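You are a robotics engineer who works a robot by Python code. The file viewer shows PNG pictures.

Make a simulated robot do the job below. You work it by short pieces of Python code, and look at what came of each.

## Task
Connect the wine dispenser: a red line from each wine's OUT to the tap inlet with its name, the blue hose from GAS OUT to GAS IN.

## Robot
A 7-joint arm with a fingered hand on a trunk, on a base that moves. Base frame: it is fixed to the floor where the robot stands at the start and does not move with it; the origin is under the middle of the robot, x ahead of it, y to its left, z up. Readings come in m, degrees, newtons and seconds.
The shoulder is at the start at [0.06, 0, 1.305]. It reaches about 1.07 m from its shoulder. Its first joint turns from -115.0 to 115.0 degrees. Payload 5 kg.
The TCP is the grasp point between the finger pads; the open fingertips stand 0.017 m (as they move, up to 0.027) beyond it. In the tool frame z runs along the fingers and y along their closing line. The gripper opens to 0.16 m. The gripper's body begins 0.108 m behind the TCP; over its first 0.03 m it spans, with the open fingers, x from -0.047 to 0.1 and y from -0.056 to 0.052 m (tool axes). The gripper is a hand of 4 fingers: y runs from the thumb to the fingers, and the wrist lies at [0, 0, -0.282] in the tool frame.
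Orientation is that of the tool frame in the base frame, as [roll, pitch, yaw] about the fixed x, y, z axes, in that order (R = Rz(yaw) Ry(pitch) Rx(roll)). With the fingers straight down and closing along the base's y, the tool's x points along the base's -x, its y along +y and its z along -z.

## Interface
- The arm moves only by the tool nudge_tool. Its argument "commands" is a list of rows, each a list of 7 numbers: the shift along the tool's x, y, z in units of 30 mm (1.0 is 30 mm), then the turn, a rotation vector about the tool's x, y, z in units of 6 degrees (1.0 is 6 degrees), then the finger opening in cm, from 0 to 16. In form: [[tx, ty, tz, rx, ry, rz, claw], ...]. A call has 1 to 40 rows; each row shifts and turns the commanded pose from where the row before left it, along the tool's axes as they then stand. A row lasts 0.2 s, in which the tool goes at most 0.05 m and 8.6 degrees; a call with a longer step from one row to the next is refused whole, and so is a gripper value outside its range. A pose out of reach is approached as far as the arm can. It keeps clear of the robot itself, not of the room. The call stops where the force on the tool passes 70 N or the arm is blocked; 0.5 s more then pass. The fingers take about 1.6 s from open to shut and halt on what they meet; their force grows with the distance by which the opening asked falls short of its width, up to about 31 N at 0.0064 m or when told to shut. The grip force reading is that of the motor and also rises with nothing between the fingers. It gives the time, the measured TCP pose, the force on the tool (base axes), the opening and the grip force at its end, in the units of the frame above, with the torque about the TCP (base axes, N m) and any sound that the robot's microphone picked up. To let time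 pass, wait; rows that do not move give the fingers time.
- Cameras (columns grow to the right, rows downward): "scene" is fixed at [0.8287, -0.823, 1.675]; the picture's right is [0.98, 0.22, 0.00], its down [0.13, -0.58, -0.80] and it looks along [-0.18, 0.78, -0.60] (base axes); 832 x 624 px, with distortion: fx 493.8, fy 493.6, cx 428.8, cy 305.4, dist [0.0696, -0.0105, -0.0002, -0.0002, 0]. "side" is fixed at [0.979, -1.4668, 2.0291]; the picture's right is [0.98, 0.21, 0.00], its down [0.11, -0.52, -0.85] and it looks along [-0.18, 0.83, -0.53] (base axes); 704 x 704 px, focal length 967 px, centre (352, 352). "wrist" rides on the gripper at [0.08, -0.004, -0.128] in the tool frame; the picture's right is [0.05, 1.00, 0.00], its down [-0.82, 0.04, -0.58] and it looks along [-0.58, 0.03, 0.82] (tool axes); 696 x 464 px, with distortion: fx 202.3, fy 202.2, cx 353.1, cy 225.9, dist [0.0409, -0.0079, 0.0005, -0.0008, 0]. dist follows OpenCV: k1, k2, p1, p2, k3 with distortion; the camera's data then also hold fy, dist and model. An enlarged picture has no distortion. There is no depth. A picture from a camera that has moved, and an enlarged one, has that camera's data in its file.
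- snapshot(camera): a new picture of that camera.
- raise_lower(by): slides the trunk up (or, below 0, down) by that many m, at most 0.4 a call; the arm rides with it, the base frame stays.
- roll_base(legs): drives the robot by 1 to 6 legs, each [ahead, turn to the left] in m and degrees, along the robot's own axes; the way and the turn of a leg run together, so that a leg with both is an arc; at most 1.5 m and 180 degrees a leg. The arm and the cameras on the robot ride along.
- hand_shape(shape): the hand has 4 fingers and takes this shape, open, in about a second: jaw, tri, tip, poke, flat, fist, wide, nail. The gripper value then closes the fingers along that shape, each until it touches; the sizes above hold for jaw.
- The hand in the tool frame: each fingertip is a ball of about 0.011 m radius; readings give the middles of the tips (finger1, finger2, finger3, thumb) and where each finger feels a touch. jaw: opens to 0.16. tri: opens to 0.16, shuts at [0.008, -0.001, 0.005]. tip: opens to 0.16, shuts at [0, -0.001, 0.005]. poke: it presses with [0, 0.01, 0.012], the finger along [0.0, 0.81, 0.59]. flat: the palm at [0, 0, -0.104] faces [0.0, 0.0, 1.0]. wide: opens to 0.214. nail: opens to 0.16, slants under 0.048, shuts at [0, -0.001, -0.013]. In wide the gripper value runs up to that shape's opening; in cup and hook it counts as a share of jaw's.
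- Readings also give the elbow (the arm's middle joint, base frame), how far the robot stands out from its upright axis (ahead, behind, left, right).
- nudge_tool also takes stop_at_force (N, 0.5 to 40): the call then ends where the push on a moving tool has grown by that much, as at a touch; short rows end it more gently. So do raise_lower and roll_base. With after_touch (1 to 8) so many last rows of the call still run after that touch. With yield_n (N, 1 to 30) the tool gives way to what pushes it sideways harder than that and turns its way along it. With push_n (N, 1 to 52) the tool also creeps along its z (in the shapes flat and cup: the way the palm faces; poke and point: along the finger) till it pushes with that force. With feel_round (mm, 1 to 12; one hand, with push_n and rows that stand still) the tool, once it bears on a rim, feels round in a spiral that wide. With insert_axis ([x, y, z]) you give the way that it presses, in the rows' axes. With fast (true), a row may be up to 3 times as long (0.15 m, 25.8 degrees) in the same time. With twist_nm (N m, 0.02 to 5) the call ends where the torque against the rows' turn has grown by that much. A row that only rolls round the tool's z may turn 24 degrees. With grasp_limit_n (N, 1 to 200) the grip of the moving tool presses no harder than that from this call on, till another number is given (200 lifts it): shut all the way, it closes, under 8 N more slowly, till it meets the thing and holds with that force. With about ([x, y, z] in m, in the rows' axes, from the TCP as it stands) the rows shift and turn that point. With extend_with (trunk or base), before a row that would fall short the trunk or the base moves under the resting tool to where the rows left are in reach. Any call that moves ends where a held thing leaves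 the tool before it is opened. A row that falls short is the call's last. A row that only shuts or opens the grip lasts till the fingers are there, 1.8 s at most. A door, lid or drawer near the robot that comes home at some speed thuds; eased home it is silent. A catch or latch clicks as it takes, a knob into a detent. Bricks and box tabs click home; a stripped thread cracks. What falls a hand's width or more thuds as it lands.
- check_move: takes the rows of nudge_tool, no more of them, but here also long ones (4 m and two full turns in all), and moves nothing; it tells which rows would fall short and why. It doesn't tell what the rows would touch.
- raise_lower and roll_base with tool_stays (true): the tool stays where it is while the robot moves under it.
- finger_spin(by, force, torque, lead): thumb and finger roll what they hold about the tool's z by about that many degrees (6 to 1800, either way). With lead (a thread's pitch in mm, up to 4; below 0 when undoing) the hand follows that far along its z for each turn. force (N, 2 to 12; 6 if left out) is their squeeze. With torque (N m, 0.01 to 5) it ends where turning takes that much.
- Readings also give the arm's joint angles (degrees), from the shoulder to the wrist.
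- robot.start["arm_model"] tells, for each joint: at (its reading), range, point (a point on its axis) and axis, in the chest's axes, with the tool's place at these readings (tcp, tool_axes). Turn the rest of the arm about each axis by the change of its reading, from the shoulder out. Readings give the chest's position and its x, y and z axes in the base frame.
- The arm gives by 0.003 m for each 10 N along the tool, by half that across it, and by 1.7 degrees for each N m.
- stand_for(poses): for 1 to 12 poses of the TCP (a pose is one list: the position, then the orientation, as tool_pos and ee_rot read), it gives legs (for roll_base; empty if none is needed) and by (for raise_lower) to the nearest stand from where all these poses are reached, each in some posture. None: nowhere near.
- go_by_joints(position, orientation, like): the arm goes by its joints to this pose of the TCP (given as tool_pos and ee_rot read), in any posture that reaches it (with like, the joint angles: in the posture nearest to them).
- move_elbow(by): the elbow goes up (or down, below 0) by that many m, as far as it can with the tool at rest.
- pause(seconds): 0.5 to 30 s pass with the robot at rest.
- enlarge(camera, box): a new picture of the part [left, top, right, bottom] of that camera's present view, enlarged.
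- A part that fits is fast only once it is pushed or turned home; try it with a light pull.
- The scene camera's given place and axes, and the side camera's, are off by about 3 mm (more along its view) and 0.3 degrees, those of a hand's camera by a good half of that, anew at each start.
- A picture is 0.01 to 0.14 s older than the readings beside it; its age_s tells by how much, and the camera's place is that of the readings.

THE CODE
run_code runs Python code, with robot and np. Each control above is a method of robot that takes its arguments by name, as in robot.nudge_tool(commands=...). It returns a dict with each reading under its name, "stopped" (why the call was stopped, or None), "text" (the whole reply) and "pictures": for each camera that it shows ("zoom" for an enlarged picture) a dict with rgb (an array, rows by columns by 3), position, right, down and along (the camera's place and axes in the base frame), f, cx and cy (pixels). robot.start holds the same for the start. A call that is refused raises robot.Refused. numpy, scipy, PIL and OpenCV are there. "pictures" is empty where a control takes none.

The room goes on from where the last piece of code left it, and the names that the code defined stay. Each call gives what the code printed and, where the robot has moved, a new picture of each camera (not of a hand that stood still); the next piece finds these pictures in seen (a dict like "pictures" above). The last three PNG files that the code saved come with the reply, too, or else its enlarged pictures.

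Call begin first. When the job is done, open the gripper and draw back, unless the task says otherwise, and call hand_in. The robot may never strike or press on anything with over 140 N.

Request:
begin()

```text
The code runs in /workdir/runs/start0.
time_s: 0.0
tool_pos: [0.4754, -0.2223, 1.3775]
ee_rot: [179.9, 0.0, -180.0]
ft_force: [0.1, -0.5, 0.4]
wrist_torque: [0.03, 0.01, 0.0]
opening: 0.1599
gripper_force: 0.0
shape: jaw
fingertips: [[0.0309, 0.0892, 0.0074], [-0.0002, 0.0894, 0.0067], [-0.0306, 0.0901, 0.0074], [0.0001, -0.0913, 0.004]]
joint angles: [11.0, 5.9, -18.7, 93.8, -27.4, 96.7, -149.2]
elbow: [0.1348, -0.0271, 1.6847]
trunk travel left (down, up): [-0.914, 0.076]
robot x, y, heading: [-0.0019, -0.0009, -0.0]
stands out: [0.542, 0.302, 0.345, 0.345]
chest position: [-0.0002, 0.0006, 1.3045]
chest axes: [[1.0, 0.0, 0.0], [0.0, 1.0, 0.0], [0.0, 0.0, 1.0]]
at 0 s; pictures: scene, wrist, side
```

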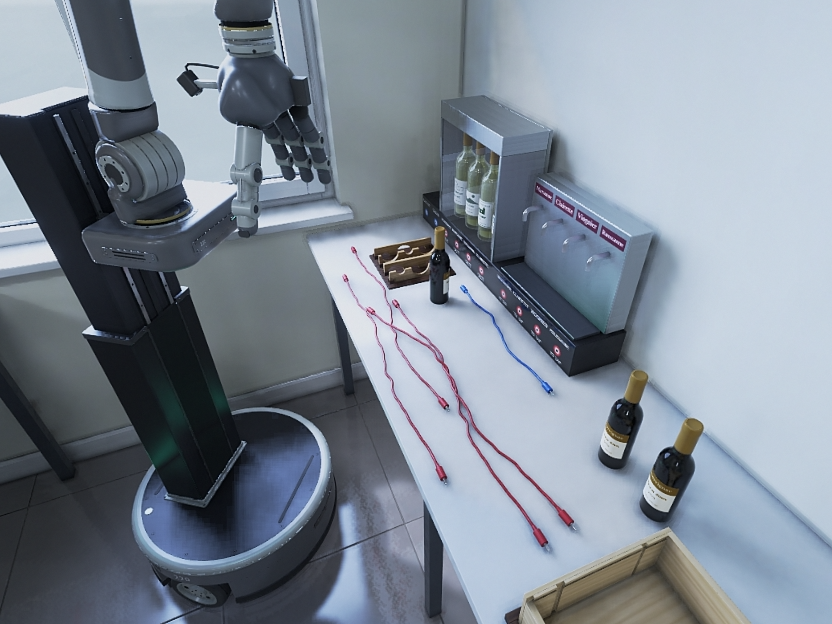

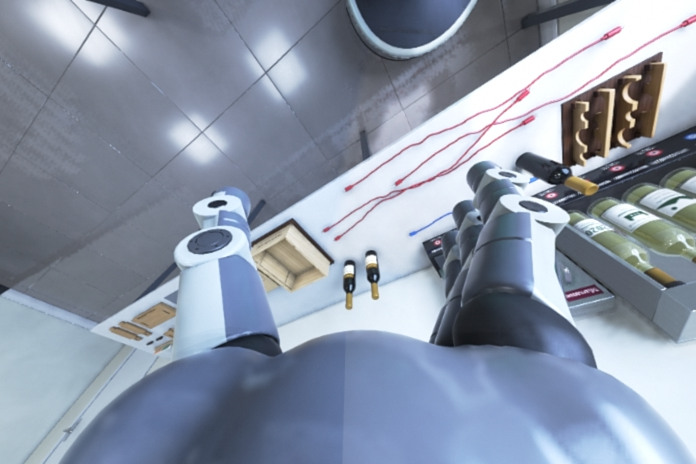

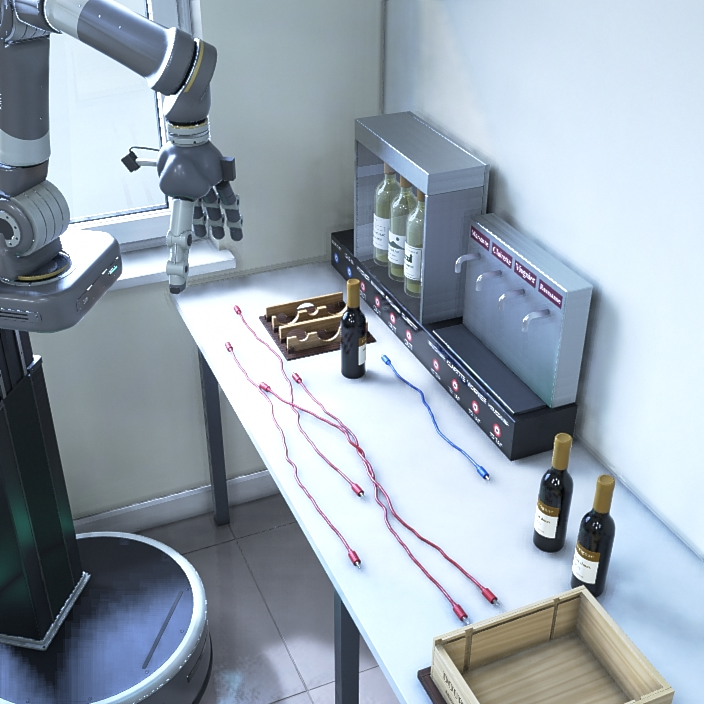

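```python
print(robot.start.keys())
for k,v in robot.start.items():
    if k!='pictures': print(k, v)
for c,p in robot.start['pictures'].items():
    print(c,{k:v for k,v in p.items() if k!='rgb'})
r1=robot.enlarge(camera='side',box=[320,210,460,350])
r2=robot.enlarge(camera='side',box=[400,320,540,460])
r3=robot.enlarge(camera='scene',box=[410,180,590,380])
print(r1['text'])
print({k:v for k,v in r1['pictures']['zoom'].items() if k!='rgb'}, r1['pictures']['zoom']['rgb'].shape)
```

```text
dict_keys(['stopped', 'text', 'time_s', 'tool_pos', 'ee_rot', 'ft_force', 'wrist_torque', 'opening', 'gripper_force', 'shape', 'fingertips', 'joint angles', 'elbow', 'trunk travel left (down, up)', 'robot x, y, heading', 'stands out', 'chest position', 'chest axes', 'pictures', 'arm_model'])
stopped None
text time_s: 0.0
tool_pos: [0.4754, -0.2223, 1.3775]
ee_rot: [179.9, 0.0, -180.0]
ft_force: [0.1, -0.5, 0.4]
wrist_torque: [0.03, 0.01, 0.0]
opening: 0.1599
gripper_force: 0.0
shape: jaw
fingertips: [[0.0309, 0.0892, 0.0074], [-0.0002, 0.0894, 0.0067], [-0.0306, 0.0901, 0.0074], [0.0001, -0.0913, 0.004]]
joint angles: [11.0, 5.9, -18.7, 93.8, -27.4, 96.7, -149.2]
elbow: [0.1348, -0.0271, 1.6847]
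trunk travel left (down, up): [-0.914, 0.076]
robot x, y, heading: [-0.0019, -0.0009, -0.0]
stands out: [0.542, 0.302, 0.345, 0.345]
chest position: [-0.0002, 0.0006, 1.3045]
chest axes: [[1.0, 0.0, 0.0], [0.0, 1.0, 0.0], [0.0, 0.0, 1.0]]
time_s 0.0
tool_pos [0.4754, -0.2223, 1.3775]
ee_rot [179.9, 0.0, -180.0]
ft_force [0.1, -0.5, 0.4]
wrist_torque [0.03, 0.01, 0.0]
opening 0.1599
gripper_force 0.0
shape jaw
fingertips [[0.0309, 0.0892, 0.0074], [-0.0002, 0.0894, 0.0067], [-0.0306, 0.0901, 0.0074], [0.0001, -0.0913, 0.004]]
joint angles [11.0, 5.9, -18.7, 93.8, -27.4, 96.7, -149.2]
elbow [0.1348, -0.0271, 1.6847]
trunk travel left (down, up) [-0.914, 0.076]
robot x, y, heading [-0.0019, -0.0009, -0.0]
stands out [0.542, 0.302, 0.345, 0.345]
chest position [-0.0002, 0.0006, 1.3045]
chest axes [[1.0, 0.0, 0.0], [0.0, 1.0, 0.0], [0.0, 0.0, 1.0]]
arm_model {'at': [11.01, 5.9, -18.68, 93.79, -27.42, 96.68, -149.25], 'range': [[-112.0, 112.0], [-18.0, 155.0], [-147.0, 147.0], [2.0, 147.0], [-164.0, 164.0], [-164.0, 164.0], [-172.0, 172.0]], 'point': [[0.06, 0.0, -0.0999], [0.06, 0.0, 0.0001], [0.0717, -0.0023, 0.1155], [0.1331, -0.0272, 0.3811], [0.2469, -0.0912, 0.3996], [0.4755, -0.2227, 0.356], [0.4756, -0.2227, 0.286]], 'axis': [[0.0, 0.0, -1.0], [0.191, 0.9816, 0.0], [0.1008, -0.0197, 0.9947], [0.4938, 0.869, -0.0329], [0.8552, -0.4921, -0.1628], [0.7444, 0.4426, -0.5], [0.0002, 0.0, -1.0]], 'slides': [False, False, False, False, False, False, False], 'tcp': [0.4756, -0.2227, 0.0743], 'tool_axes': [[-1.0, 0.0002, -0.0002], [0.0002, 1.0, 0.0], [0.0002, 0.0, -1.0]]}
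scene {'position': array([ 0.8287, -0.823 ,  1.675 ]), 'right': array([0.9758, 0.2188, 0.    ]), 'down': array([ 0.1302, -0.5809, -0.8035]), 'along': array([-0.1758,  0.784 , -0.5953]), 'f': 493.8, 'cx': 428.8, 'cy': 305.4, 'fy': 493.6, 'dist': array([ 0.0696, -0.0105, -0.0002, -0.0002,  0.    ]), 'model': 'radial', 'age_s': 0.051}
wrist {'position': array([ 0.3947, -0.2255,  1.5071]), 'right': array([-0.0513,  0.9987, -0.0013]), 'down': array([0.8158, 0.0426, 0.5768]), 'along': array([ 0.5761,  0.0285, -0.8169]), 'f': 202.3, 'cx': 353.1, 'cy': 225.9, 'fy': 202.2, 'dist': array([ 0.0409, -0.0079,  0.0005, -0.0008,  0.    ]), 'model': 'radial', 'age_s': 0.037}
side {'position': array([ 0.979 , -1.4668,  2.0291]), 'right': array([0.9777, 0.21  , 0.    ]), 'down': array([ 0.1114, -0.5188, -0.8476]), 'along': array([-0.178 ,  0.8287, -0.5306]), 'f': 967.1, 'cx': 352.0, 'cy': 352.0, 'age_s': 0.022}
5.03 times; it has an f, cx and cy of its own
{'position': array([ 0.979 , -1.4668,  2.0291]), 'right': array([0.9777, 0.21  , 0.    ]), 'down': array([ 0.1114, -0.5188, -0.8476]), 'along': array([-0.178 ,  0.8287, -0.5306]), 'f': 4863.2, 'cx': 160.9, 'cy': 714.1, 'age_s': 0.022} (704, 704, 3)
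at 0 s; pictures: 002_zoom.png, 003_zoom.png, 004_zoom.png
```

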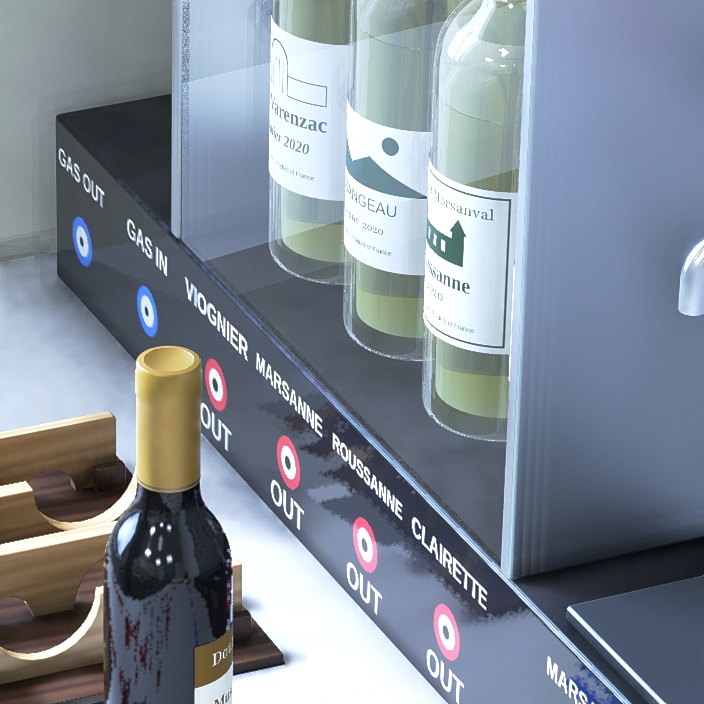

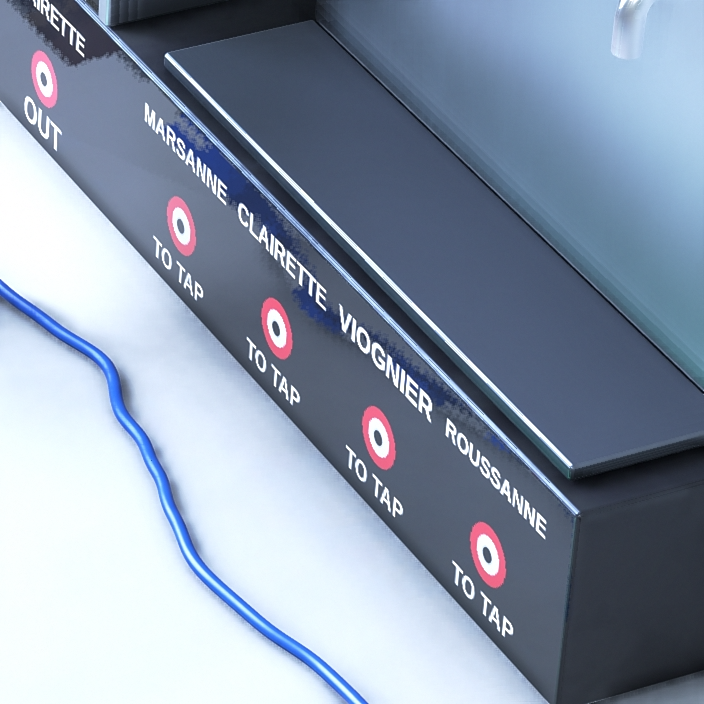

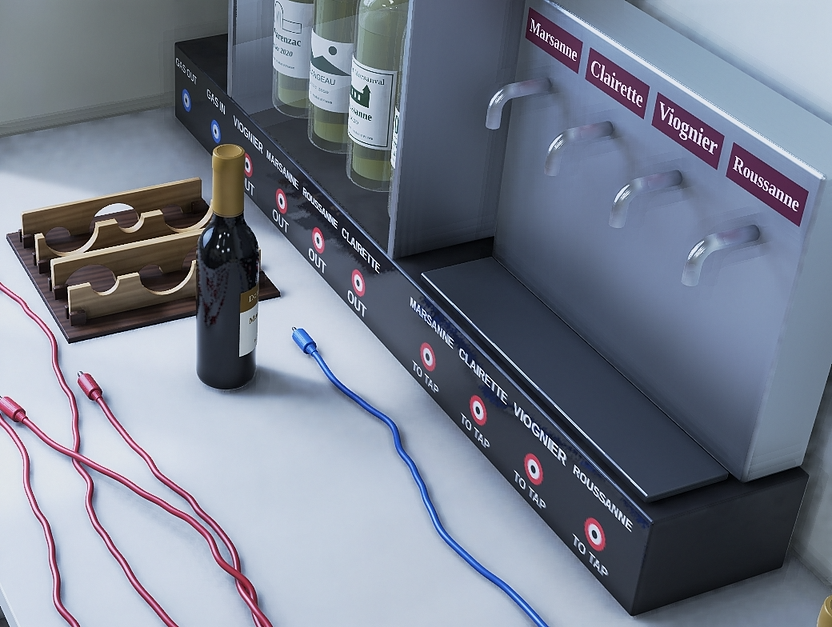

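```python
Z={}
Z['a']=robot.enlarge(camera='side',box=[205,290,345,430])['pictures']['zoom']
Z['b']=robot.enlarge(camera='side',box=[270,390,430,590])['pictures']['zoom']
Z['c']=robot.enlarge(camera='side',box=[390,510,530,650])['pictures']['zoom']
```

```text
at 0 s; pictures: 005_zoom.png, 006_zoom.png, 007_zoom.png
```

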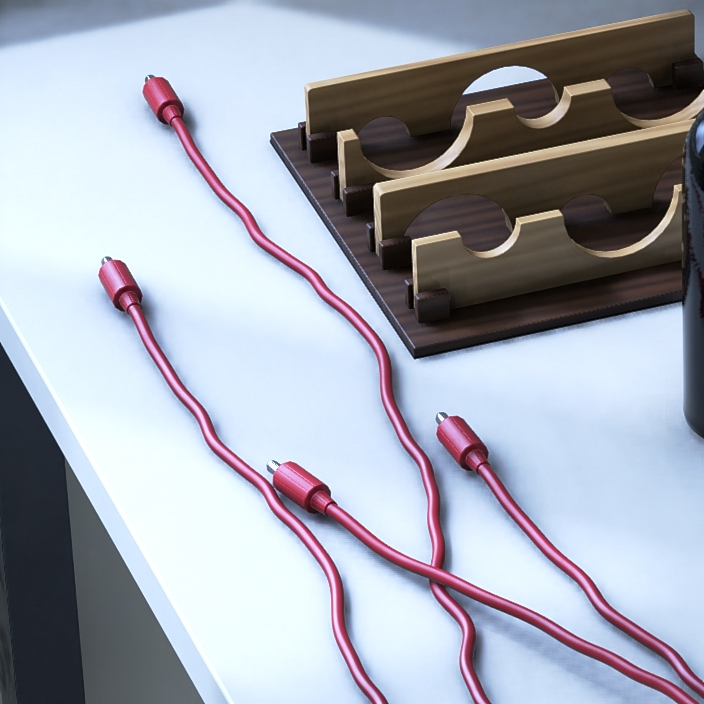

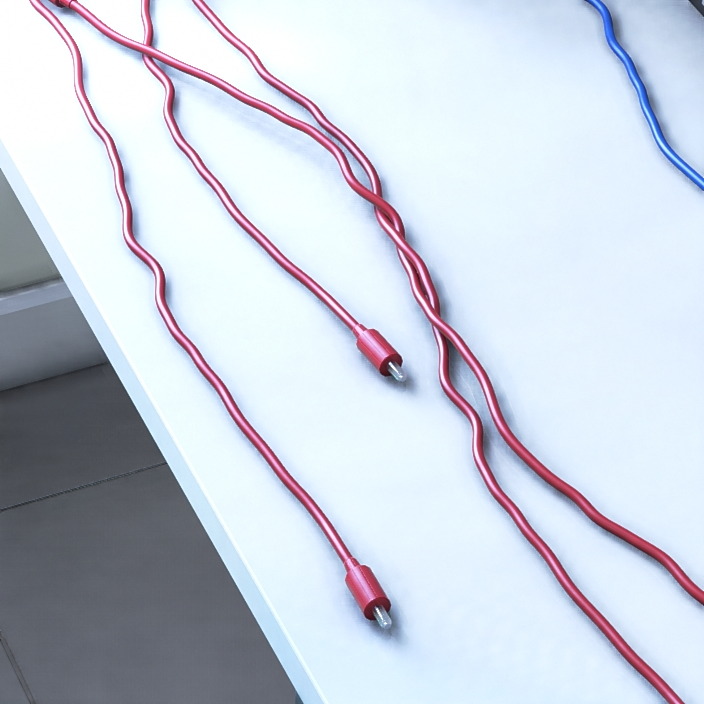

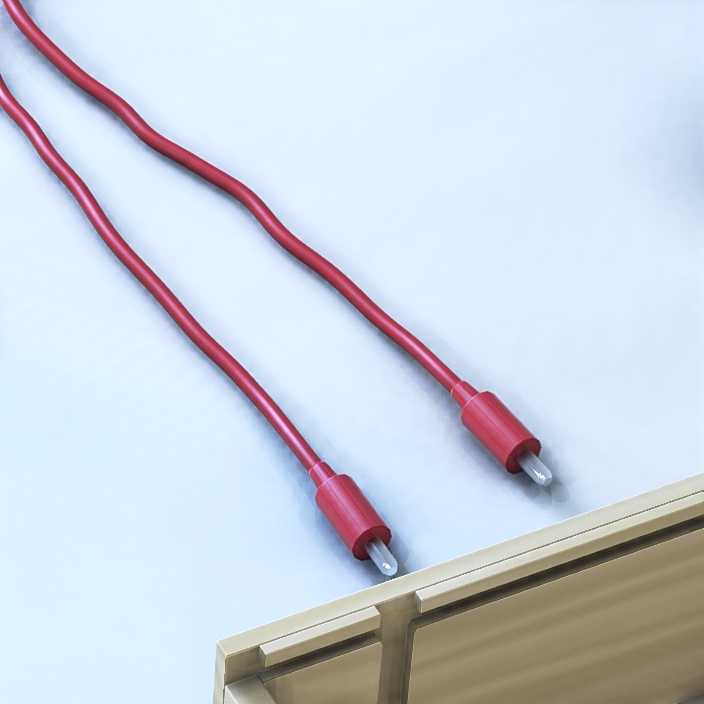

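```python
import cv2, numpy as np
from PIL import Image, ImageDraw
from scipy.spatial.transform import Rotation as Rot
np.set_printoptions(precision=4, suppress=True, linewidth=160)
def Kmat(p): return np.array([[p['f'],0,p['cx']],[0,p.get('fy',p['f']),p['cy']],[0,0,1.]])
def Rcam(p):
    M=np.array([p['right'],p['down'],p['along']]); U,S,Vt=np.linalg.svd(M); return U@Vt
def ray(p,uv):
    d=p.get('dist',None)
    if d is None: d=np.zeros(5)
    x=cv2.undistortPointsIter(np.array([[uv]],float),Kmat(p),np.array(d,float),None,None,(cv2.TERM_CRITERIA_COUNT|cv2.TERM_CRITERIA_EPS,50,1e-9))[0,0]
    v=Rcam(p).T@np.array([x[0],x[1],1.]); return np.array(p['position'],float), v/np.linalg.norm(v)
def proj(p,X):
    X=np.atleast_2d(np.array(X,float))
    d=p.get('dist',None)
    if d is None: d=np.zeros(5)
    Xc=(X-p['position'])@Rcam(p).T
    uv,_=cv2.projectPoints(Xc,np.zeros(3),np.zeros(3),Kmat(p),np.array(d,float))
    uv=uv[:,0]
    return uv[0] if len(uv)==1 else uv
def tri(obs):
    A=np.zeros((3,3));b=np.zeros(3);rs=[]
    for p,uv in obs:
        o,d=ray(p,uv);M=np.eye(3)-np.outer(d,d);A+=M;b+=M@o;rs.append((o,M))
    X=np.linalg.solve(A,b)
    return X,[round(float(np.linalg.norm(M@(X-o))),4) for o,M in rs]
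def onz(p,uv,z):
    o,d=ray(p,uv); return o+d*(z-o[2])/d[2]
def onplane(p,uv,P0,n):
    o,d=ray(p,uv); return o+d*((np.array(P0)-o)@n)/(d@n)
S0=robot.start['pictures']
sc,wr,sd=S0['scene'],S0['wrist'],S0['side']
pts={'A_far':((353,250),(238,310),None),
'B_far':((346,278),(229,346),(610,33)),
'C_far':((371,312),(265,387),(522,96)),
'D_far':((396,304),(297,378),(529,120)),
'A_near':((446,405),(358,490),(399,182)),
'B_near':((441,473),(354,558),(349,188)),
'n1':((540,537),(459,612),(327,229)),
'n2':((566,517),(489,595),(338,237)),
'blue_near':((546,386),(483,472),(413,233))}
for k,(a,b,c) in pts.items():
    obs=[(sc,a),(sd,b)]
    if c: obs.append((wr,c))
    print(k,tri(obs))
Z['w1']=robot.enlarge(camera='wrist',box=[456,0,696,200])['pictures']['zoom']
Z['w2']=robot.enlarge(camera='wrist',box=[290,100,530,300])['pictures']['zoom']
```

```text
A_far (array([0.2209, 0.6355, 0.7721]), [0.0008, 0.0008])
B_far (array([0.2776, 0.404 , 0.8067]), [0.0056, 0.0033, 0.0037])
C_far (array([0.4104, 0.2594, 0.8028]), [0.0032, 0.0033, 0.0001])
D_far (array([0.4698, 0.316 , 0.7995]), [0.003, 0.0029, 0.0002])
A_near (array([ 0.6887, -0.0401,  0.7974]), [0.0058, 0.0046, 0.0017])
B_near (array([ 0.7181, -0.2253,  0.8017]), [0.0019, 0.0022, 0.0003])
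n1 (array([ 0.9166, -0.3124,  0.8002]), [0.003, 0.0022, 0.0009])
n2 (array([ 0.9615, -0.2635,  0.7993]), [0.0041, 0.0016, 0.0032])
blue_near (array([0.918 , 0.0636, 0.8028]), [0.0033, 0.0009, 0.0025])
at 0 s; pictures: 008_zoom.png, 009_zoom.png
```

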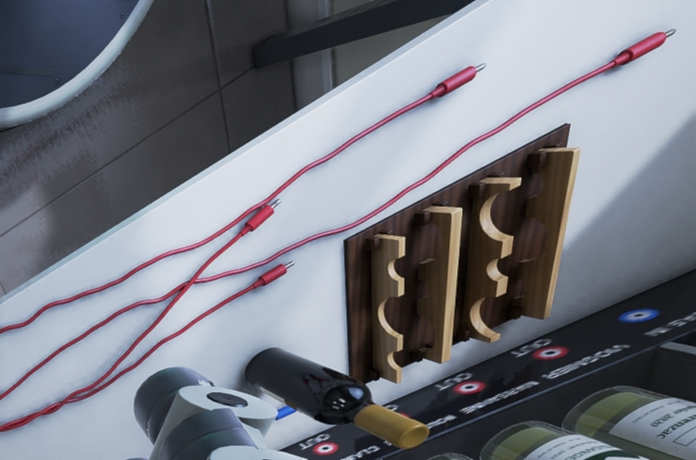

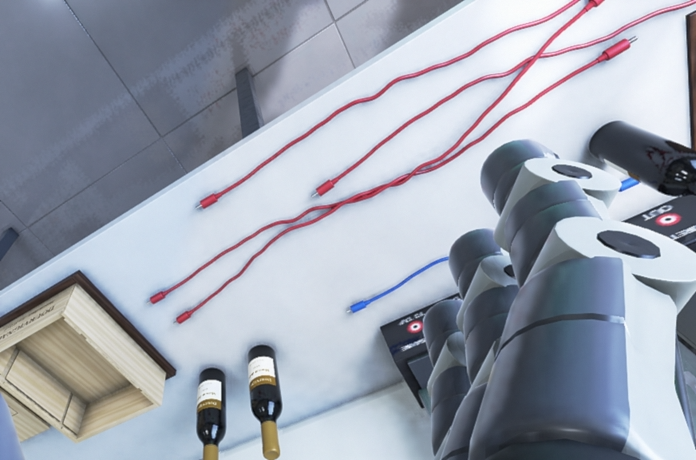

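```python
def zp(p,box,W=None):
    pass
# socket pixel positions in earlier zooms
z1=r1['pictures']['zoom'];z2=r2['pictures']['zoom'];z3=r3['pictures']['zoom']
sock_side={'GO':(z1,(82,241)),'GI':(z1,(147,311)),'VO':(z1,(216,385)),'MO':(z1,(288,462)),'RO':(z1,(365,544)),'CO':(z1,(446,632)),
'MT':(z2,(181,226)),'CT':(z2,(277,328)),'VT':(z2,(378,437)),'RT':(z2,(487,554))}
sock_sc={'GO':(186,100),'GI':(215,132),'VO':(247,165),'MO':(281,201),'RO':(318,240),'CO':(359,283),'MT':(428,356),'CT':(478,410),'VT':(533,469),'RT':(595,534)}
sock_w={'GI':(Z['w1'],(638,316)),'VO':(Z['w1'],(550,353)),'MO':(Z['w1'],(467,387)),'CO':(Z['w1'],(326,448)),'RT':(Z['w2'],(415,327))}
for k in sock_side:
    obs=[sock_side[k],(z3,sock_sc[k])]
    if k in sock_w: obs.append(sock_w[k])
    print(k,tri(obs))
```

```text
GO (array([0.4489, 0.8148, 0.8608]), [0.0033, 0.0033])
GI (array([0.4892, 0.7928, 0.8347]), [0.0031, 0.003, 0.0007])
VO (array([0.5414, 0.7206, 0.8341]), [0.003, 0.003, 0.0002])
MO (array([0.5938, 0.6435, 0.8359]), [0.0026, 0.0033, 0.0013])
RO (array([0.6656, 0.4402, 0.9139]), [0.0012, 0.0012])
CO (array([0.6984, 0.5009, 0.8339]), [0.0032, 0.0036, 0.0004])
MT (array([0.7832, 0.3402, 0.8655]), [0.0022, 0.0022])
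CT (array([0.8334, 0.2802, 0.8576]), [0.0019, 0.0019])
VT (array([0.8842, 0.2138, 0.8535]), [0.0019, 0.0019])
RT (array([0.9363, 0.1627, 0.8369]), [0.0024, 0.003, 0.0006])
at 0 s; pictures: none, as the robot has not moved
```

```python
TH=np.radians(35.4)
N=np.array([np.cos(TH),np.sin(TH),0]); U=np.array([np.sin(TH),-np.cos(TH),0]); ZZ=np.array([0,0,1.])
def T(X): X=np.array(X); return np.array([X@U,X@N,X[2]])   # (u,n,z)
def B(t): return t[0]*U+t[1]*N+t[2]*ZZ
def topmap(p,z=0.795,ur=(-0.6,1.0),nr=(0.3,1.1),s=800,name=None,grid=0.1):
    us=np.arange(ur[0],ur[1],1/s); ns=np.arange(nr[1],nr[0],-1/s)
    UU,NN=np.meshgrid(us,ns)
    X=UU[...,None]*U+NN[...,None]*N+z*ZZ
    Xc=(X-p['position'])@Rcam(p).T
    x=Xc[...,0]/Xc[...,2];y=Xc[...,1]/Xc[...,2]
    d=p.get('dist',None)
    bad=Xc[...,2]<0.01
    if d is not None:
        r2=x*x+y*y; bad|=r2>4.5
        k=1+d[0]*r2+d[1]*r2*r2
        x,y=x*k+2*d[2]*x*y+d[3]*(r2+2*x*x),y*k+d[2]*(r2+2*y*y)+2*d[3]*x*y
    mx=(x*p['f']+p['cx']).astype(np.float32);my=(y*p.get('fy',p['f'])+p['cy']).astype(np.float32)
    mx[bad]=-10
    im=cv2.remap(np.ascontiguousarray(p['rgb']),mx,my,cv2.INTER_CUBIC)
    I=Image.fromarray(im);D=ImageDraw.Draw(I)
    if grid:
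        for u in np.arange(np.ceil(ur[0]/grid-1e-6)*grid,ur[1],grid):
            D.text(((u-ur[0])*s+2,2),'%.2f'%u,fill=(255,160,0))
            for n in np.arange(np.ceil(nr[0]/grid-1e-6)*grid,nr[1],grid):
                a,b=(u-ur[0])*s,(nr[1]-n)*s
                D.line([a-4,b,a+4,b],fill=(0,160,0));D.line([a,b-4,a,b+4],fill=(0,160,0))
        for n in np.arange(np.ceil(nr[0]/grid-1e-6)*grid,nr[1],grid):
            D.text((2,(nr[1]-n)*s+2),'%.2f'%n,fill=(255,160,0))
    if name: I.save(name)
    return I
topmap(sc,name='m1.png');topmap(sd,name='m2.png');topmap(wr,name='m3.png')
for k in sock_side:
    print(k,T(onplane(*sock_side[k],B([0,0.858,0]),N)),T(onplane(z3,sock_sc[k],B([0,0.858,0]),N)))
print(T([0.4892,0.7928,0.8347]),T([0.9363,0.1627,0.8369]))
```

```text
GO [-0.4615  0.858   0.8317] [-0.4445  0.858   0.838 ]
GI [-0.3706  0.858   0.8316] [-0.3558  0.858   0.8367]
VO [-0.2792  0.858   0.8318] [-0.2649  0.858   0.8382]
MO [-0.1891  0.858   0.832 ] [-0.1755  0.858   0.8386]
RO [-0.0981  0.858   0.8325] [-0.0856  0.858   0.8391]
CO [-0.0078  0.858   0.832 ] [0.006 0.858 0.84 ]
MT [0.1336 0.858  0.8323] [0.144  0.858  0.8406]
CT [0.2246 0.858  0.8329] [0.2333 0.858  0.8399]
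VT [0.3144 0.858  0.8327] [0.3226 0.858  0.8395]
RT [0.405  0.858  0.8328] [0.4131 0.858  0.8405]
[-0.3628  0.858   0.8347] [0.4098 0.8575 0.8369]
at 0 s; pictures: m1.png, m2.png, m3.png
```

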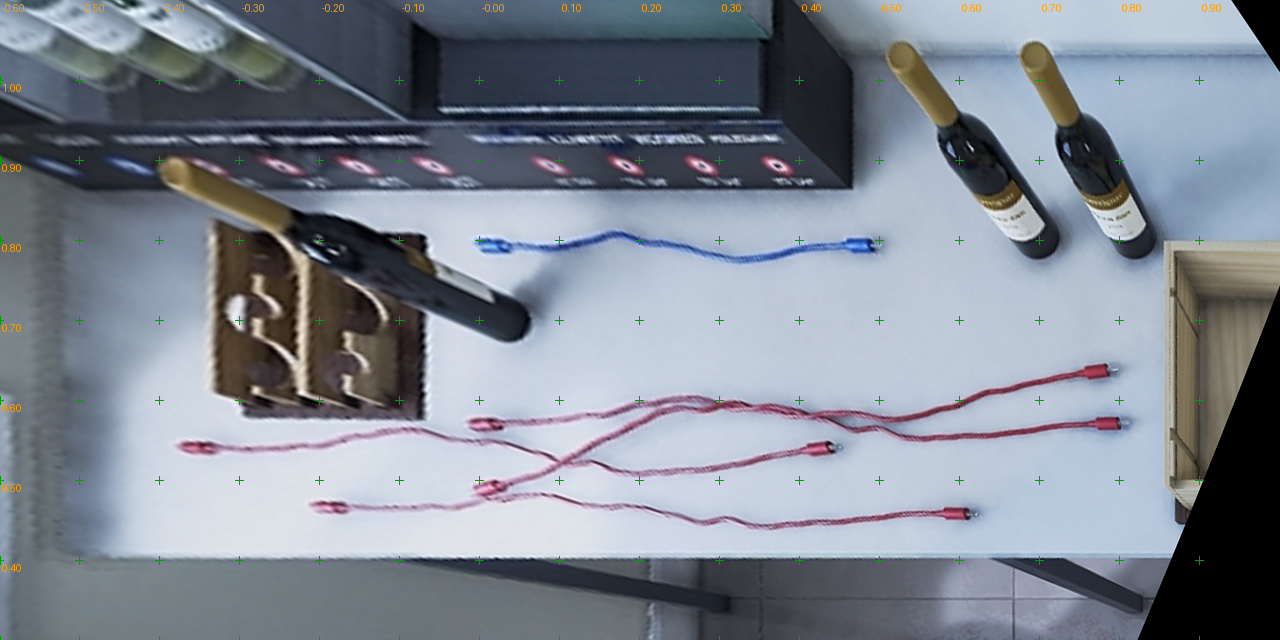

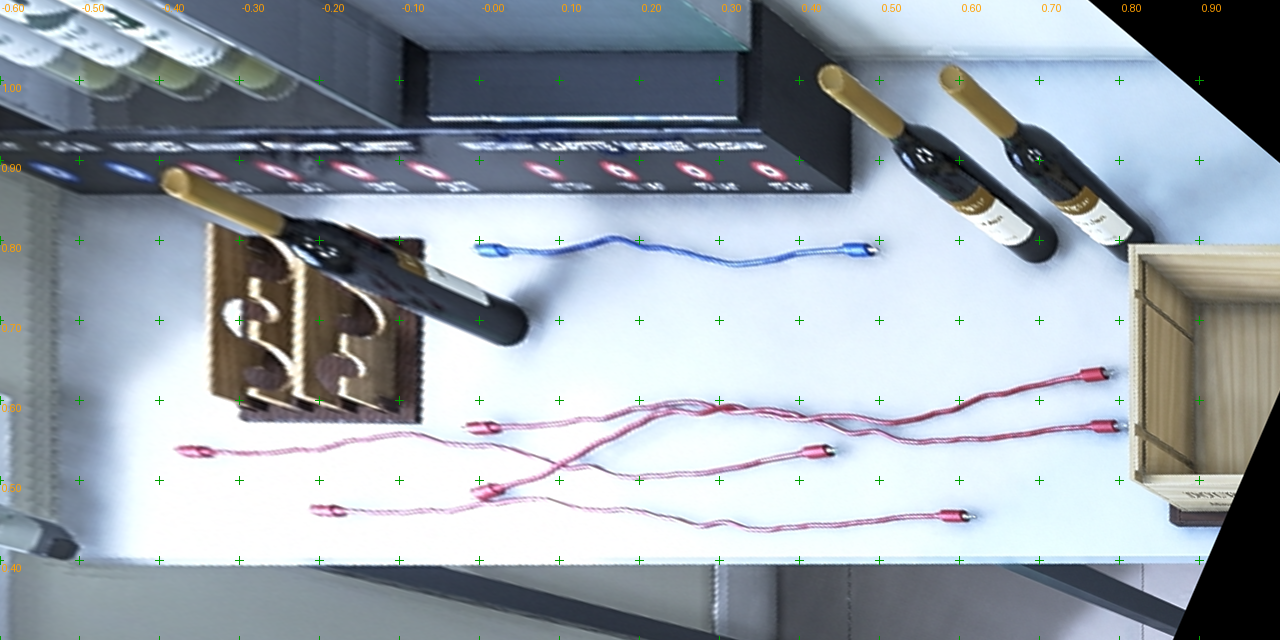

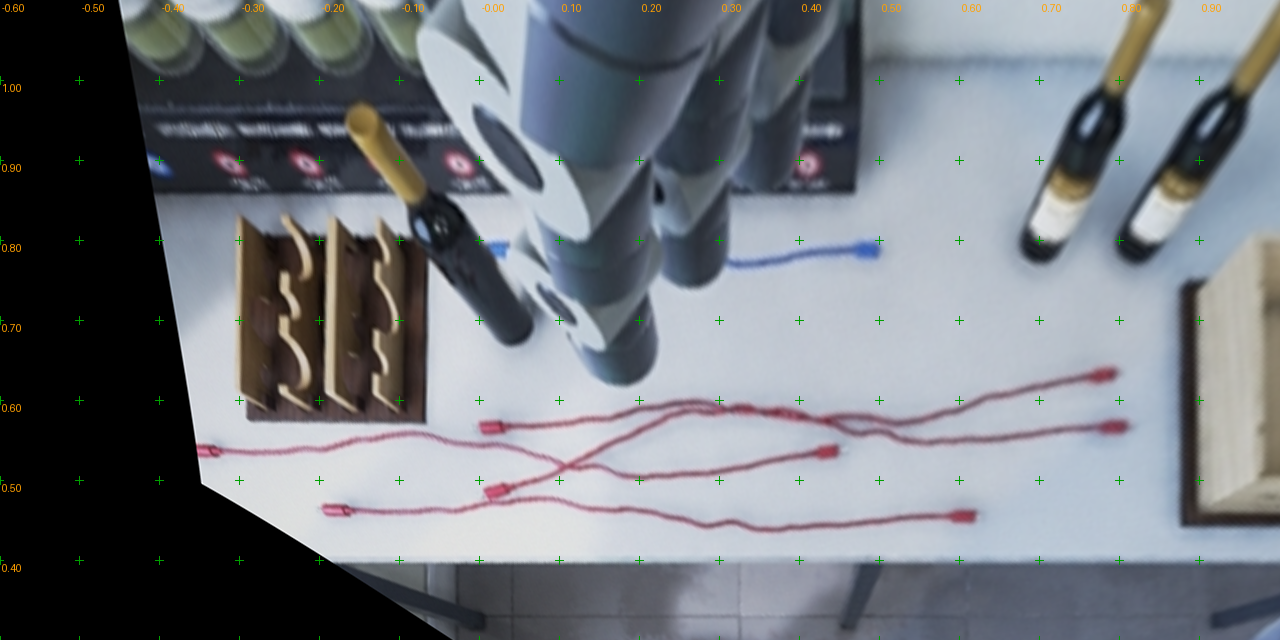

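```python
import time
print('legs',T(onz(sc,(349,392),0)),T(onz(sc,(433,614),0)),T(onz(sd,(222,523),0)))
print('bottle top',T(tri([(sc,(440,229)),(sd,(353,281)),(Z['w1'],(415,435))])[0]))
print('cab front top right',T(onplane(sd,(428,173),B([0,0.87,0]),N)), 'bottom',T(onplane(z1,(508,578),B([0,0.87,0]),N)))
print('panel corner top',T(onplane(z2,(578,516),B([0,0.858,0]),N)),'bot',T(onplane(z2,(556,702),B([0,0.858,0]),N)))
r=robot.hand_shape(shape='tip'); print(r['text'])
r=robot.nudge_tool(commands=[[0,0,0,0,0,0,4]]); print(r['text'])
robot.enlarge(camera='scene',box=[150,30,370,250]); robot.enlarge(camera='side',box=[100,130,280,310])
```

```text
legs [-0.4593  0.4769  0.    ] [0.5299 0.4733 0.    ] [-0.4604  0.4684  0.    ]
bottle top [0.0375 0.6957 1.0341]
cab front top right [0.0313 0.87   1.2567] bottom [0.0299 0.87   0.8795]
panel corner top [0.4657 0.858  0.893 ] bot [0.4647 0.858  0.7993]
time_s: 0.9
tool_pos: [0.4754, -0.2224, 1.3775]
ee_rot: [179.9, 0.0, -180.0]
ft_force: [-0.3, -0.5, -0.1]
wrist_torque: [-0.02, -0.02, -0.02]
opening: 0.1599
gripper_force: 0.1
shape: tip
fingertips: [[0.0304, 0.1221, -0.012], [-0.0002, 0.0894, 0.0067], [-0.0297, 0.1216, -0.012], [-0.0003, -0.0931, 0.0042]]
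joint angles: [11.0, 5.9, -18.7, 93.8, -27.4, 96.7, -149.3]
elbow: [0.1348, -0.0271, 1.6847]
trunk travel left (down, up): [-0.914, 0.076]
robot x, y, heading: [-0.0019, -0.0009, -0.0]
stands out: [0.542, 0.302, 0.345, 0.345]
chest position: [-0.0001, 0.0006, 1.3045]
chest axes: [[1.0, 0.0, 0.0], [0.0, 1.0, 0.0], [0.0, 0.0, 1.0]]
time_s: 3.8
tool_pos: [0.4754, -0.2224, 1.3775]
ee_rot: [179.9, 0.0, -180.0]
ft_force: [0.5, -0.5, 1.6]
mean force: [-0.06, 0.0, -0.05]
wrist_torque: [-0.03, 0.0, 0.0]
opening: 0.0392
gripper_force: 0.1
shape: tip
fingertips: [[0.029, 0.1181, -0.0084], [-0.0006, 0.0294, 0.0053], [-0.0289, 0.1186, -0.0091], [0.0003, -0.032, 0.0038]]
joint angles: [11.0, 5.9, -18.7, 93.8, -27.4, 96.7, -149.2]
elbow: [0.1348, -0.0271, 1.6847]
joints allow a turn about the tool's z of: [320.0, -20.0]
trunk travel left (down, up): [-0.914, 0.076]
robot x, y, heading: [-0.0019, -0.0009, -0.0]
stands out: [0.542, 0.302, 0.345, 0.345]
chest position: [-0.0001, 0.0006, 1.3045]
chest axes: [[1.0, 0.0, 0.0], [0.0, 1.0, 0.0], [0.0, 0.0, 1.0]]
at 4 s; pictures: scene, wrist, side, 012_zoom.png, 013_zoom.png
```

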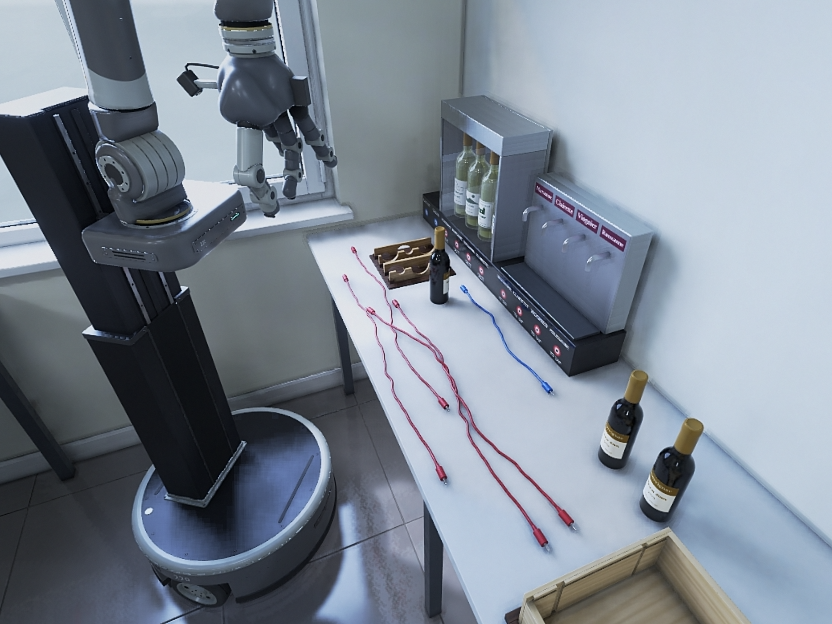

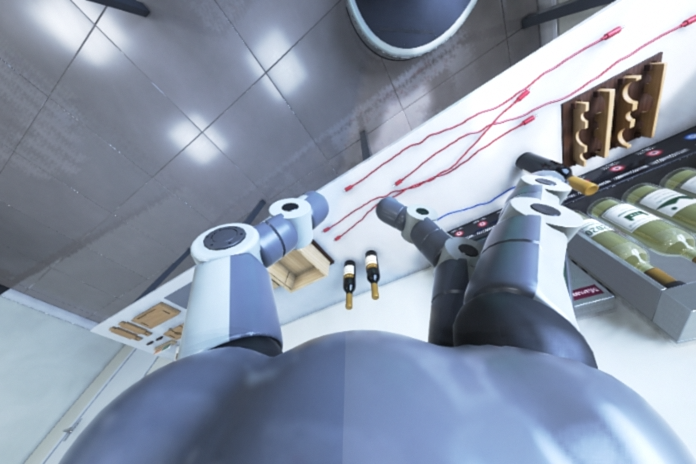

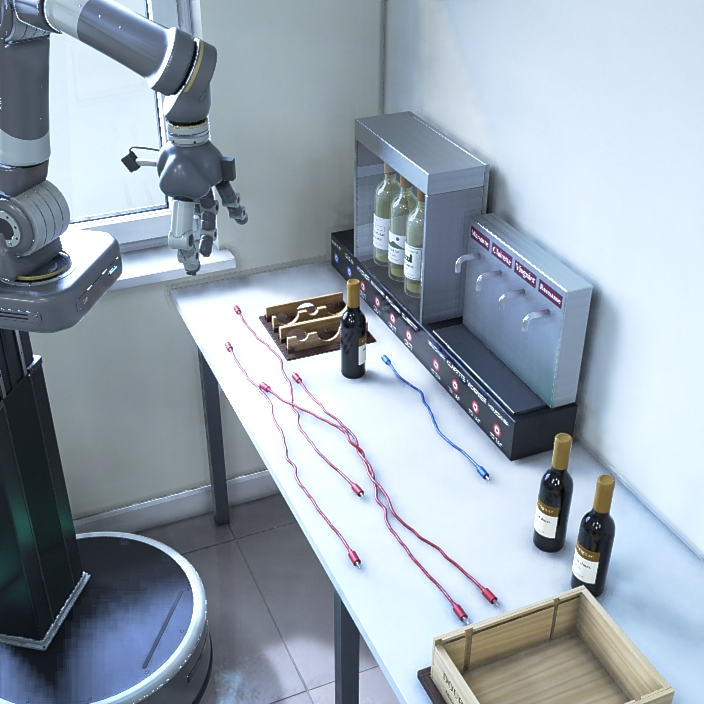

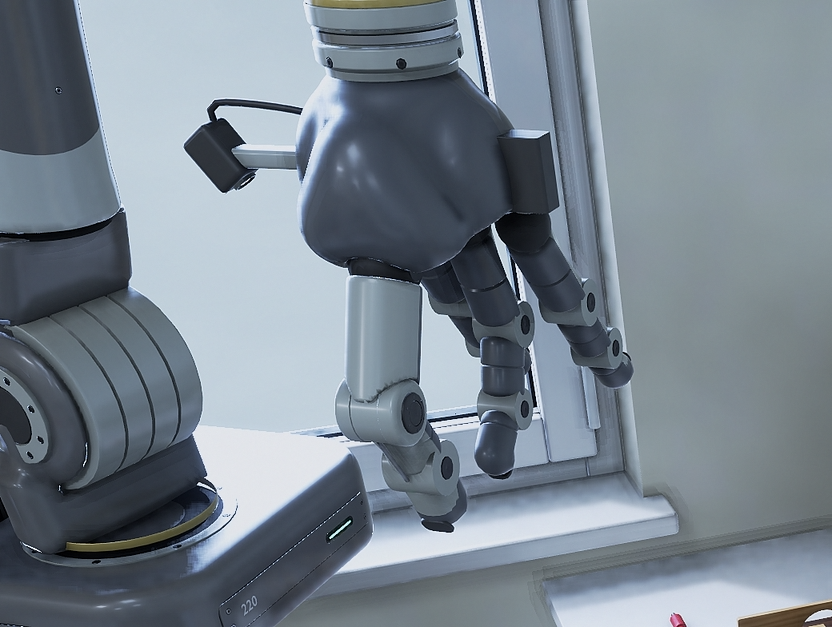

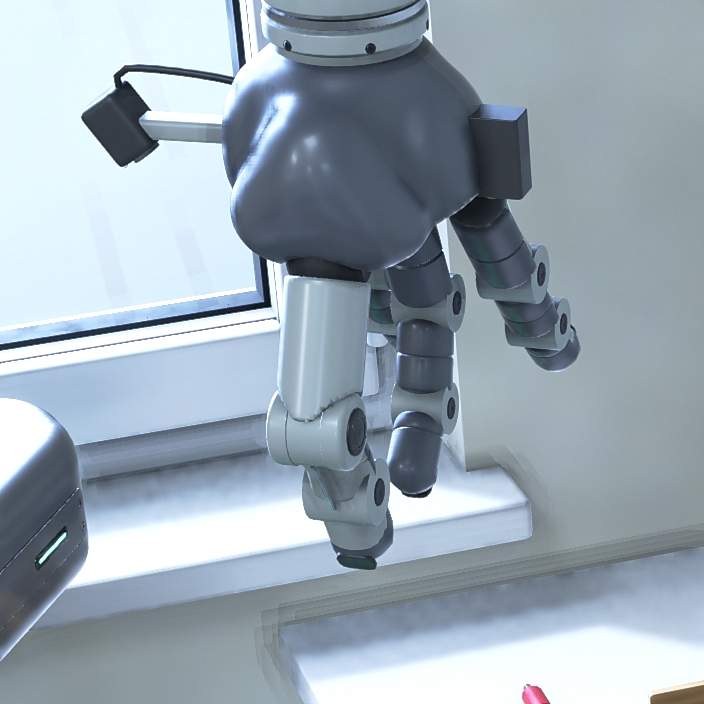

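```python
from scipy.optimize import least_squares
AM=robot.start['arm_model']
def fk_chest(q):
    R=np.eye(3);t=np.zeros(3);pts=[]
    for i in range(7):
        a=np.array(AM['axis'][i]);a=a/np.linalg.norm(a);p=np.array(AM['point'][i])
        pts.append(R@p+t)
        Ri=Rot.from_rotvec(a*np.radians(q[i]-AM['at'][i])).as_matrix()
        t=R@(p-Ri@p)+t;R=R@Ri
    return R@np.array(AM['tcp'])+t, R@np.array(AM['tool_axes']).T, np.array(pts)
LAST={'r':r}
def upd(r):
    if 'tool_pos' in r: LAST['r']=r
    return r
def pose(r=None):
    r=r or LAST['r']
    return np.array(r['tool_pos']),Rot.from_euler('xyz',r['ee_rot'],degrees=True).as_matrix()
def eul(R): return [float(x) for x in Rot.from_matrix(R).as_euler('xyz',degrees=True)]
def short(r):
    P,R=pose(r)
    print('t',r['time_s'],'stop:',r['stopped'],'| T',T(P),'z',T(R[:,2]),'x',T(R[:,0]),'| F',T(r['ft_force']).round(1),'open',r['opening'],'gf',r['gripper_force'],'q',r['joint angles'])
    known=('time_s','tool_pos','ee_rot','ft_force','wrist_torque','opening','gripper_force','shape','fingertips','joint angles','elbow','trunk travel','robot x','stands out','chest','joints allow')
    ex=[l for l in r['text'].split('\n') if not l.startswith(known)]
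    if ex: print('   ',' | '.join(ex))
GRIP={'v':4.0}
def rows_between(P0,R0,P1,R1,claw,step=0.03,dstep=6.0,nmin=1):
    rv=Rot.from_matrix(R0.T@R1).as_rotvec()
    n=int(max(nmin,np.ceil(np.linalg.norm(P1-P0)/step),np.ceil(np.degrees(np.linalg.norm(rv))/dstep)))
    rows=[]
    for i in range(n):
        Ri=R0@Rot.from_rotvec(rv*i/n).as_matrix()
        d=Ri.T@((P1-P0)/n)
        rows.append([float(x) for x in d/0.03]+[float(x) for x in np.degrees(rv/n)/6]+[float(claw)])
    return rows
def path_rows(wps,claw=None,step=0.03,dstep=6.0):
    P,R=pose();rows=[]
    claw=GRIP['v'] if claw is None else claw
    for t,R1 in wps:
        P1=B(t); R1=R if R1 is None else R1
        rows+=rows_between(P,R,P1,R1,claw,step,dstep);P,R=P1,R1
    return rows
def go(wps,claw=None,step=0.03,dstep=6.0,quiet=False,**kw):
    if claw is not None: GRIP['v']=claw
    rows=path_rows(wps,None,step,dstep)
    while rows:
        r=upd(robot.nudge_tool(commands=rows[:40],**kw));rows=rows[40:]
        if r['stopped']: break
    if not quiet or r['stopped']: short(r)
    return r
def chk(wps):
    rows=path_rows(wps,None,0.1,20)
    r=robot.check_move(commands=rows);print(r['text']);return r
def toolR(zdir,xhint):
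    z=B(np.array(zdir,float));z/=np.linalg.norm(z);x=B(np.array(xhint,float));x=x-z*(x@z);x/=np.linalg.norm(x)
    return np.array([x,np.cross(z,x),z]).T
r=upd(robot.roll_base(legs=[[0,35.4]]));print(r['text']);short(r)
```

```text
time_s: 5.9
tool_pos: [0.5188, 0.0807, 1.3795]
ee_rot: [180.0, 0.0, -146.0]
ft_force: [0.3, -0.6, -0.5]
wrist_torque: [-0.03, 0.01, -0.01]
opening: 0.0401
gripper_force: 0.1
shape: tip
fingertips: [[0.0298, 0.1245, -0.0151], [0.0, 0.0299, 0.0057], [-0.0297, 0.1244, -0.0148], [0.0003, -0.032, 0.0038]]
joint angles: [11.0, 5.9, -18.7, 93.8, -27.4, 96.6, -149.2]
elbow: [0.1238, 0.0517, 1.6883]
trunk travel left (down, up): [-0.914, 0.076]
robot x, y, heading: [0.0016, -0.0009, 33.9]
stands out: [0.542, 0.302, 0.345, 0.345]
chest position: [-0.0, 0.0004, 1.3045]
chest axes: [[0.8302, 0.5575, 0.0], [-0.5575, 0.8302, 0.0002], [0.0001, -0.0001, 1.0]]
t 5.9 stop: None | T [0.2348 0.4696 1.3795] z [-0.  0. -1.] x [-0.0244 -0.9997  0.    ] | F [ 0.7 -0.1 -0.5] open 0.0401 gf 0.1 q [11.0, 5.9, -18.7, 93.8, -27.4, 96.6, -149.2]
at 6 s; pictures: scene, wrist, side
```

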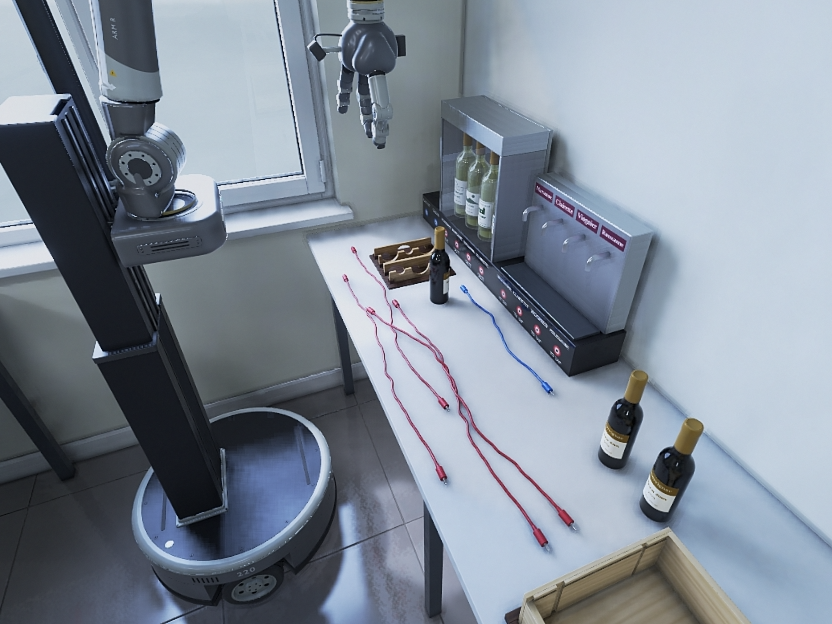

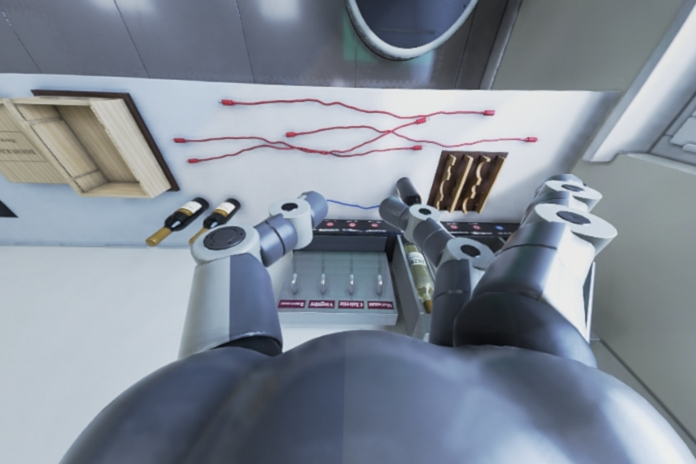

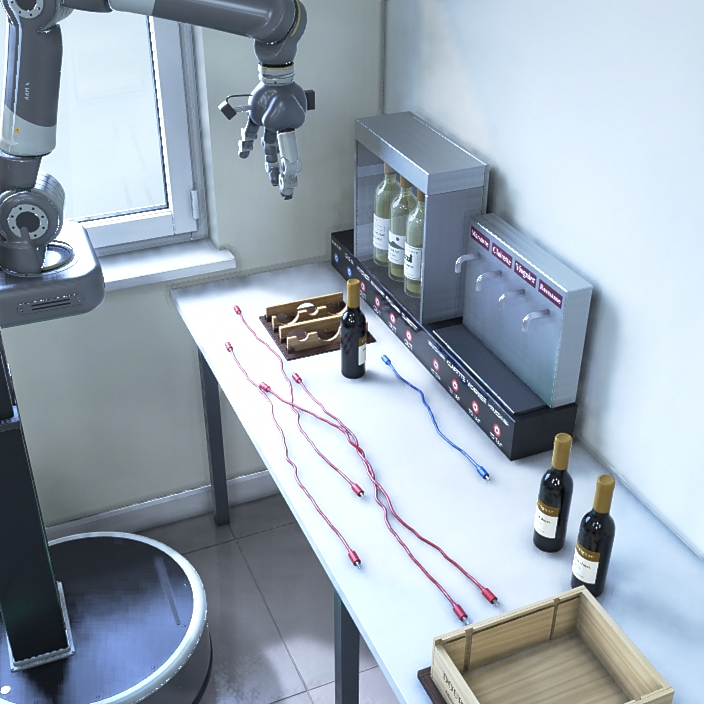

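```python
V=[seen['wrist']]
r=upd(robot.nudge_tool(commands=[[0,0,0,0,0,3,4]]*10));short(r)
r=upd(robot.roll_base(legs=[[0.15,0]]));short(r);print(r['robot x, y, heading'])
def Rp(yaw=0,al=45,roll=0):
    # plug heading: yaw deg from +n toward -u (left); al: tilt of fingers from straight down toward the plug's tip; roll about the plug axis (+ raises the finger side)
    a=np.radians(al)
    R=toolR([0,np.sin(a),-np.cos(a)],[0,np.cos(a),np.sin(a)])
    R=Rot.from_rotvec(-N*np.radians(roll)).as_matrix()@R
    return Rot.from_rotvec(ZZ*np.radians(yaw)).as_matrix()@R
chk([([-0.18,0.62,1.25],Rp(0,45)),([-0.18,0.70,1.02],Rp(0,45))])
```

```text
t 8.4 stop: None | T [0.2356 0.4705 1.3796] z [ 0.0036  0.0051 -1.    ] x [0.0297 0.9995 0.0052] | F [-0.   0.1  0.2] open 0.0401 gf 0.1 q [2.7, 6.3, -27.7, 93.8, -26.2, 96.5, 30.1]
t 10.2 stop: None | T [0.2409 0.6169 1.3799] z [ 0.0019  0.0052 -1.    ] x [0.0244 0.9997 0.0052] | F [ 0.6 -0.4  0.4] open 0.0401 gf 0.1 q [2.8, 6.2, -27.7, 93.8, -26.3, 96.5, 29.7]
[0.123, 0.0833, 33.6]
would fall short: row 8 (row 8: joint 5, 7 at its end (1 is at the shoulder); short by 0.04 m and 1.0 degrees; another posture of the arm reaches the last pose; with extend_with the robot looks for a place from which the rows are in reach)
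fingertips at the last pose, as now bent (base frame): [[0.548, 0.457, 1.051], [0.488, 0.531, 1.015], [0.514, 0.432, 1.009], [0.451, 0.58, 1.016]]
at 10 s; pictures: scene, wrist, side
```

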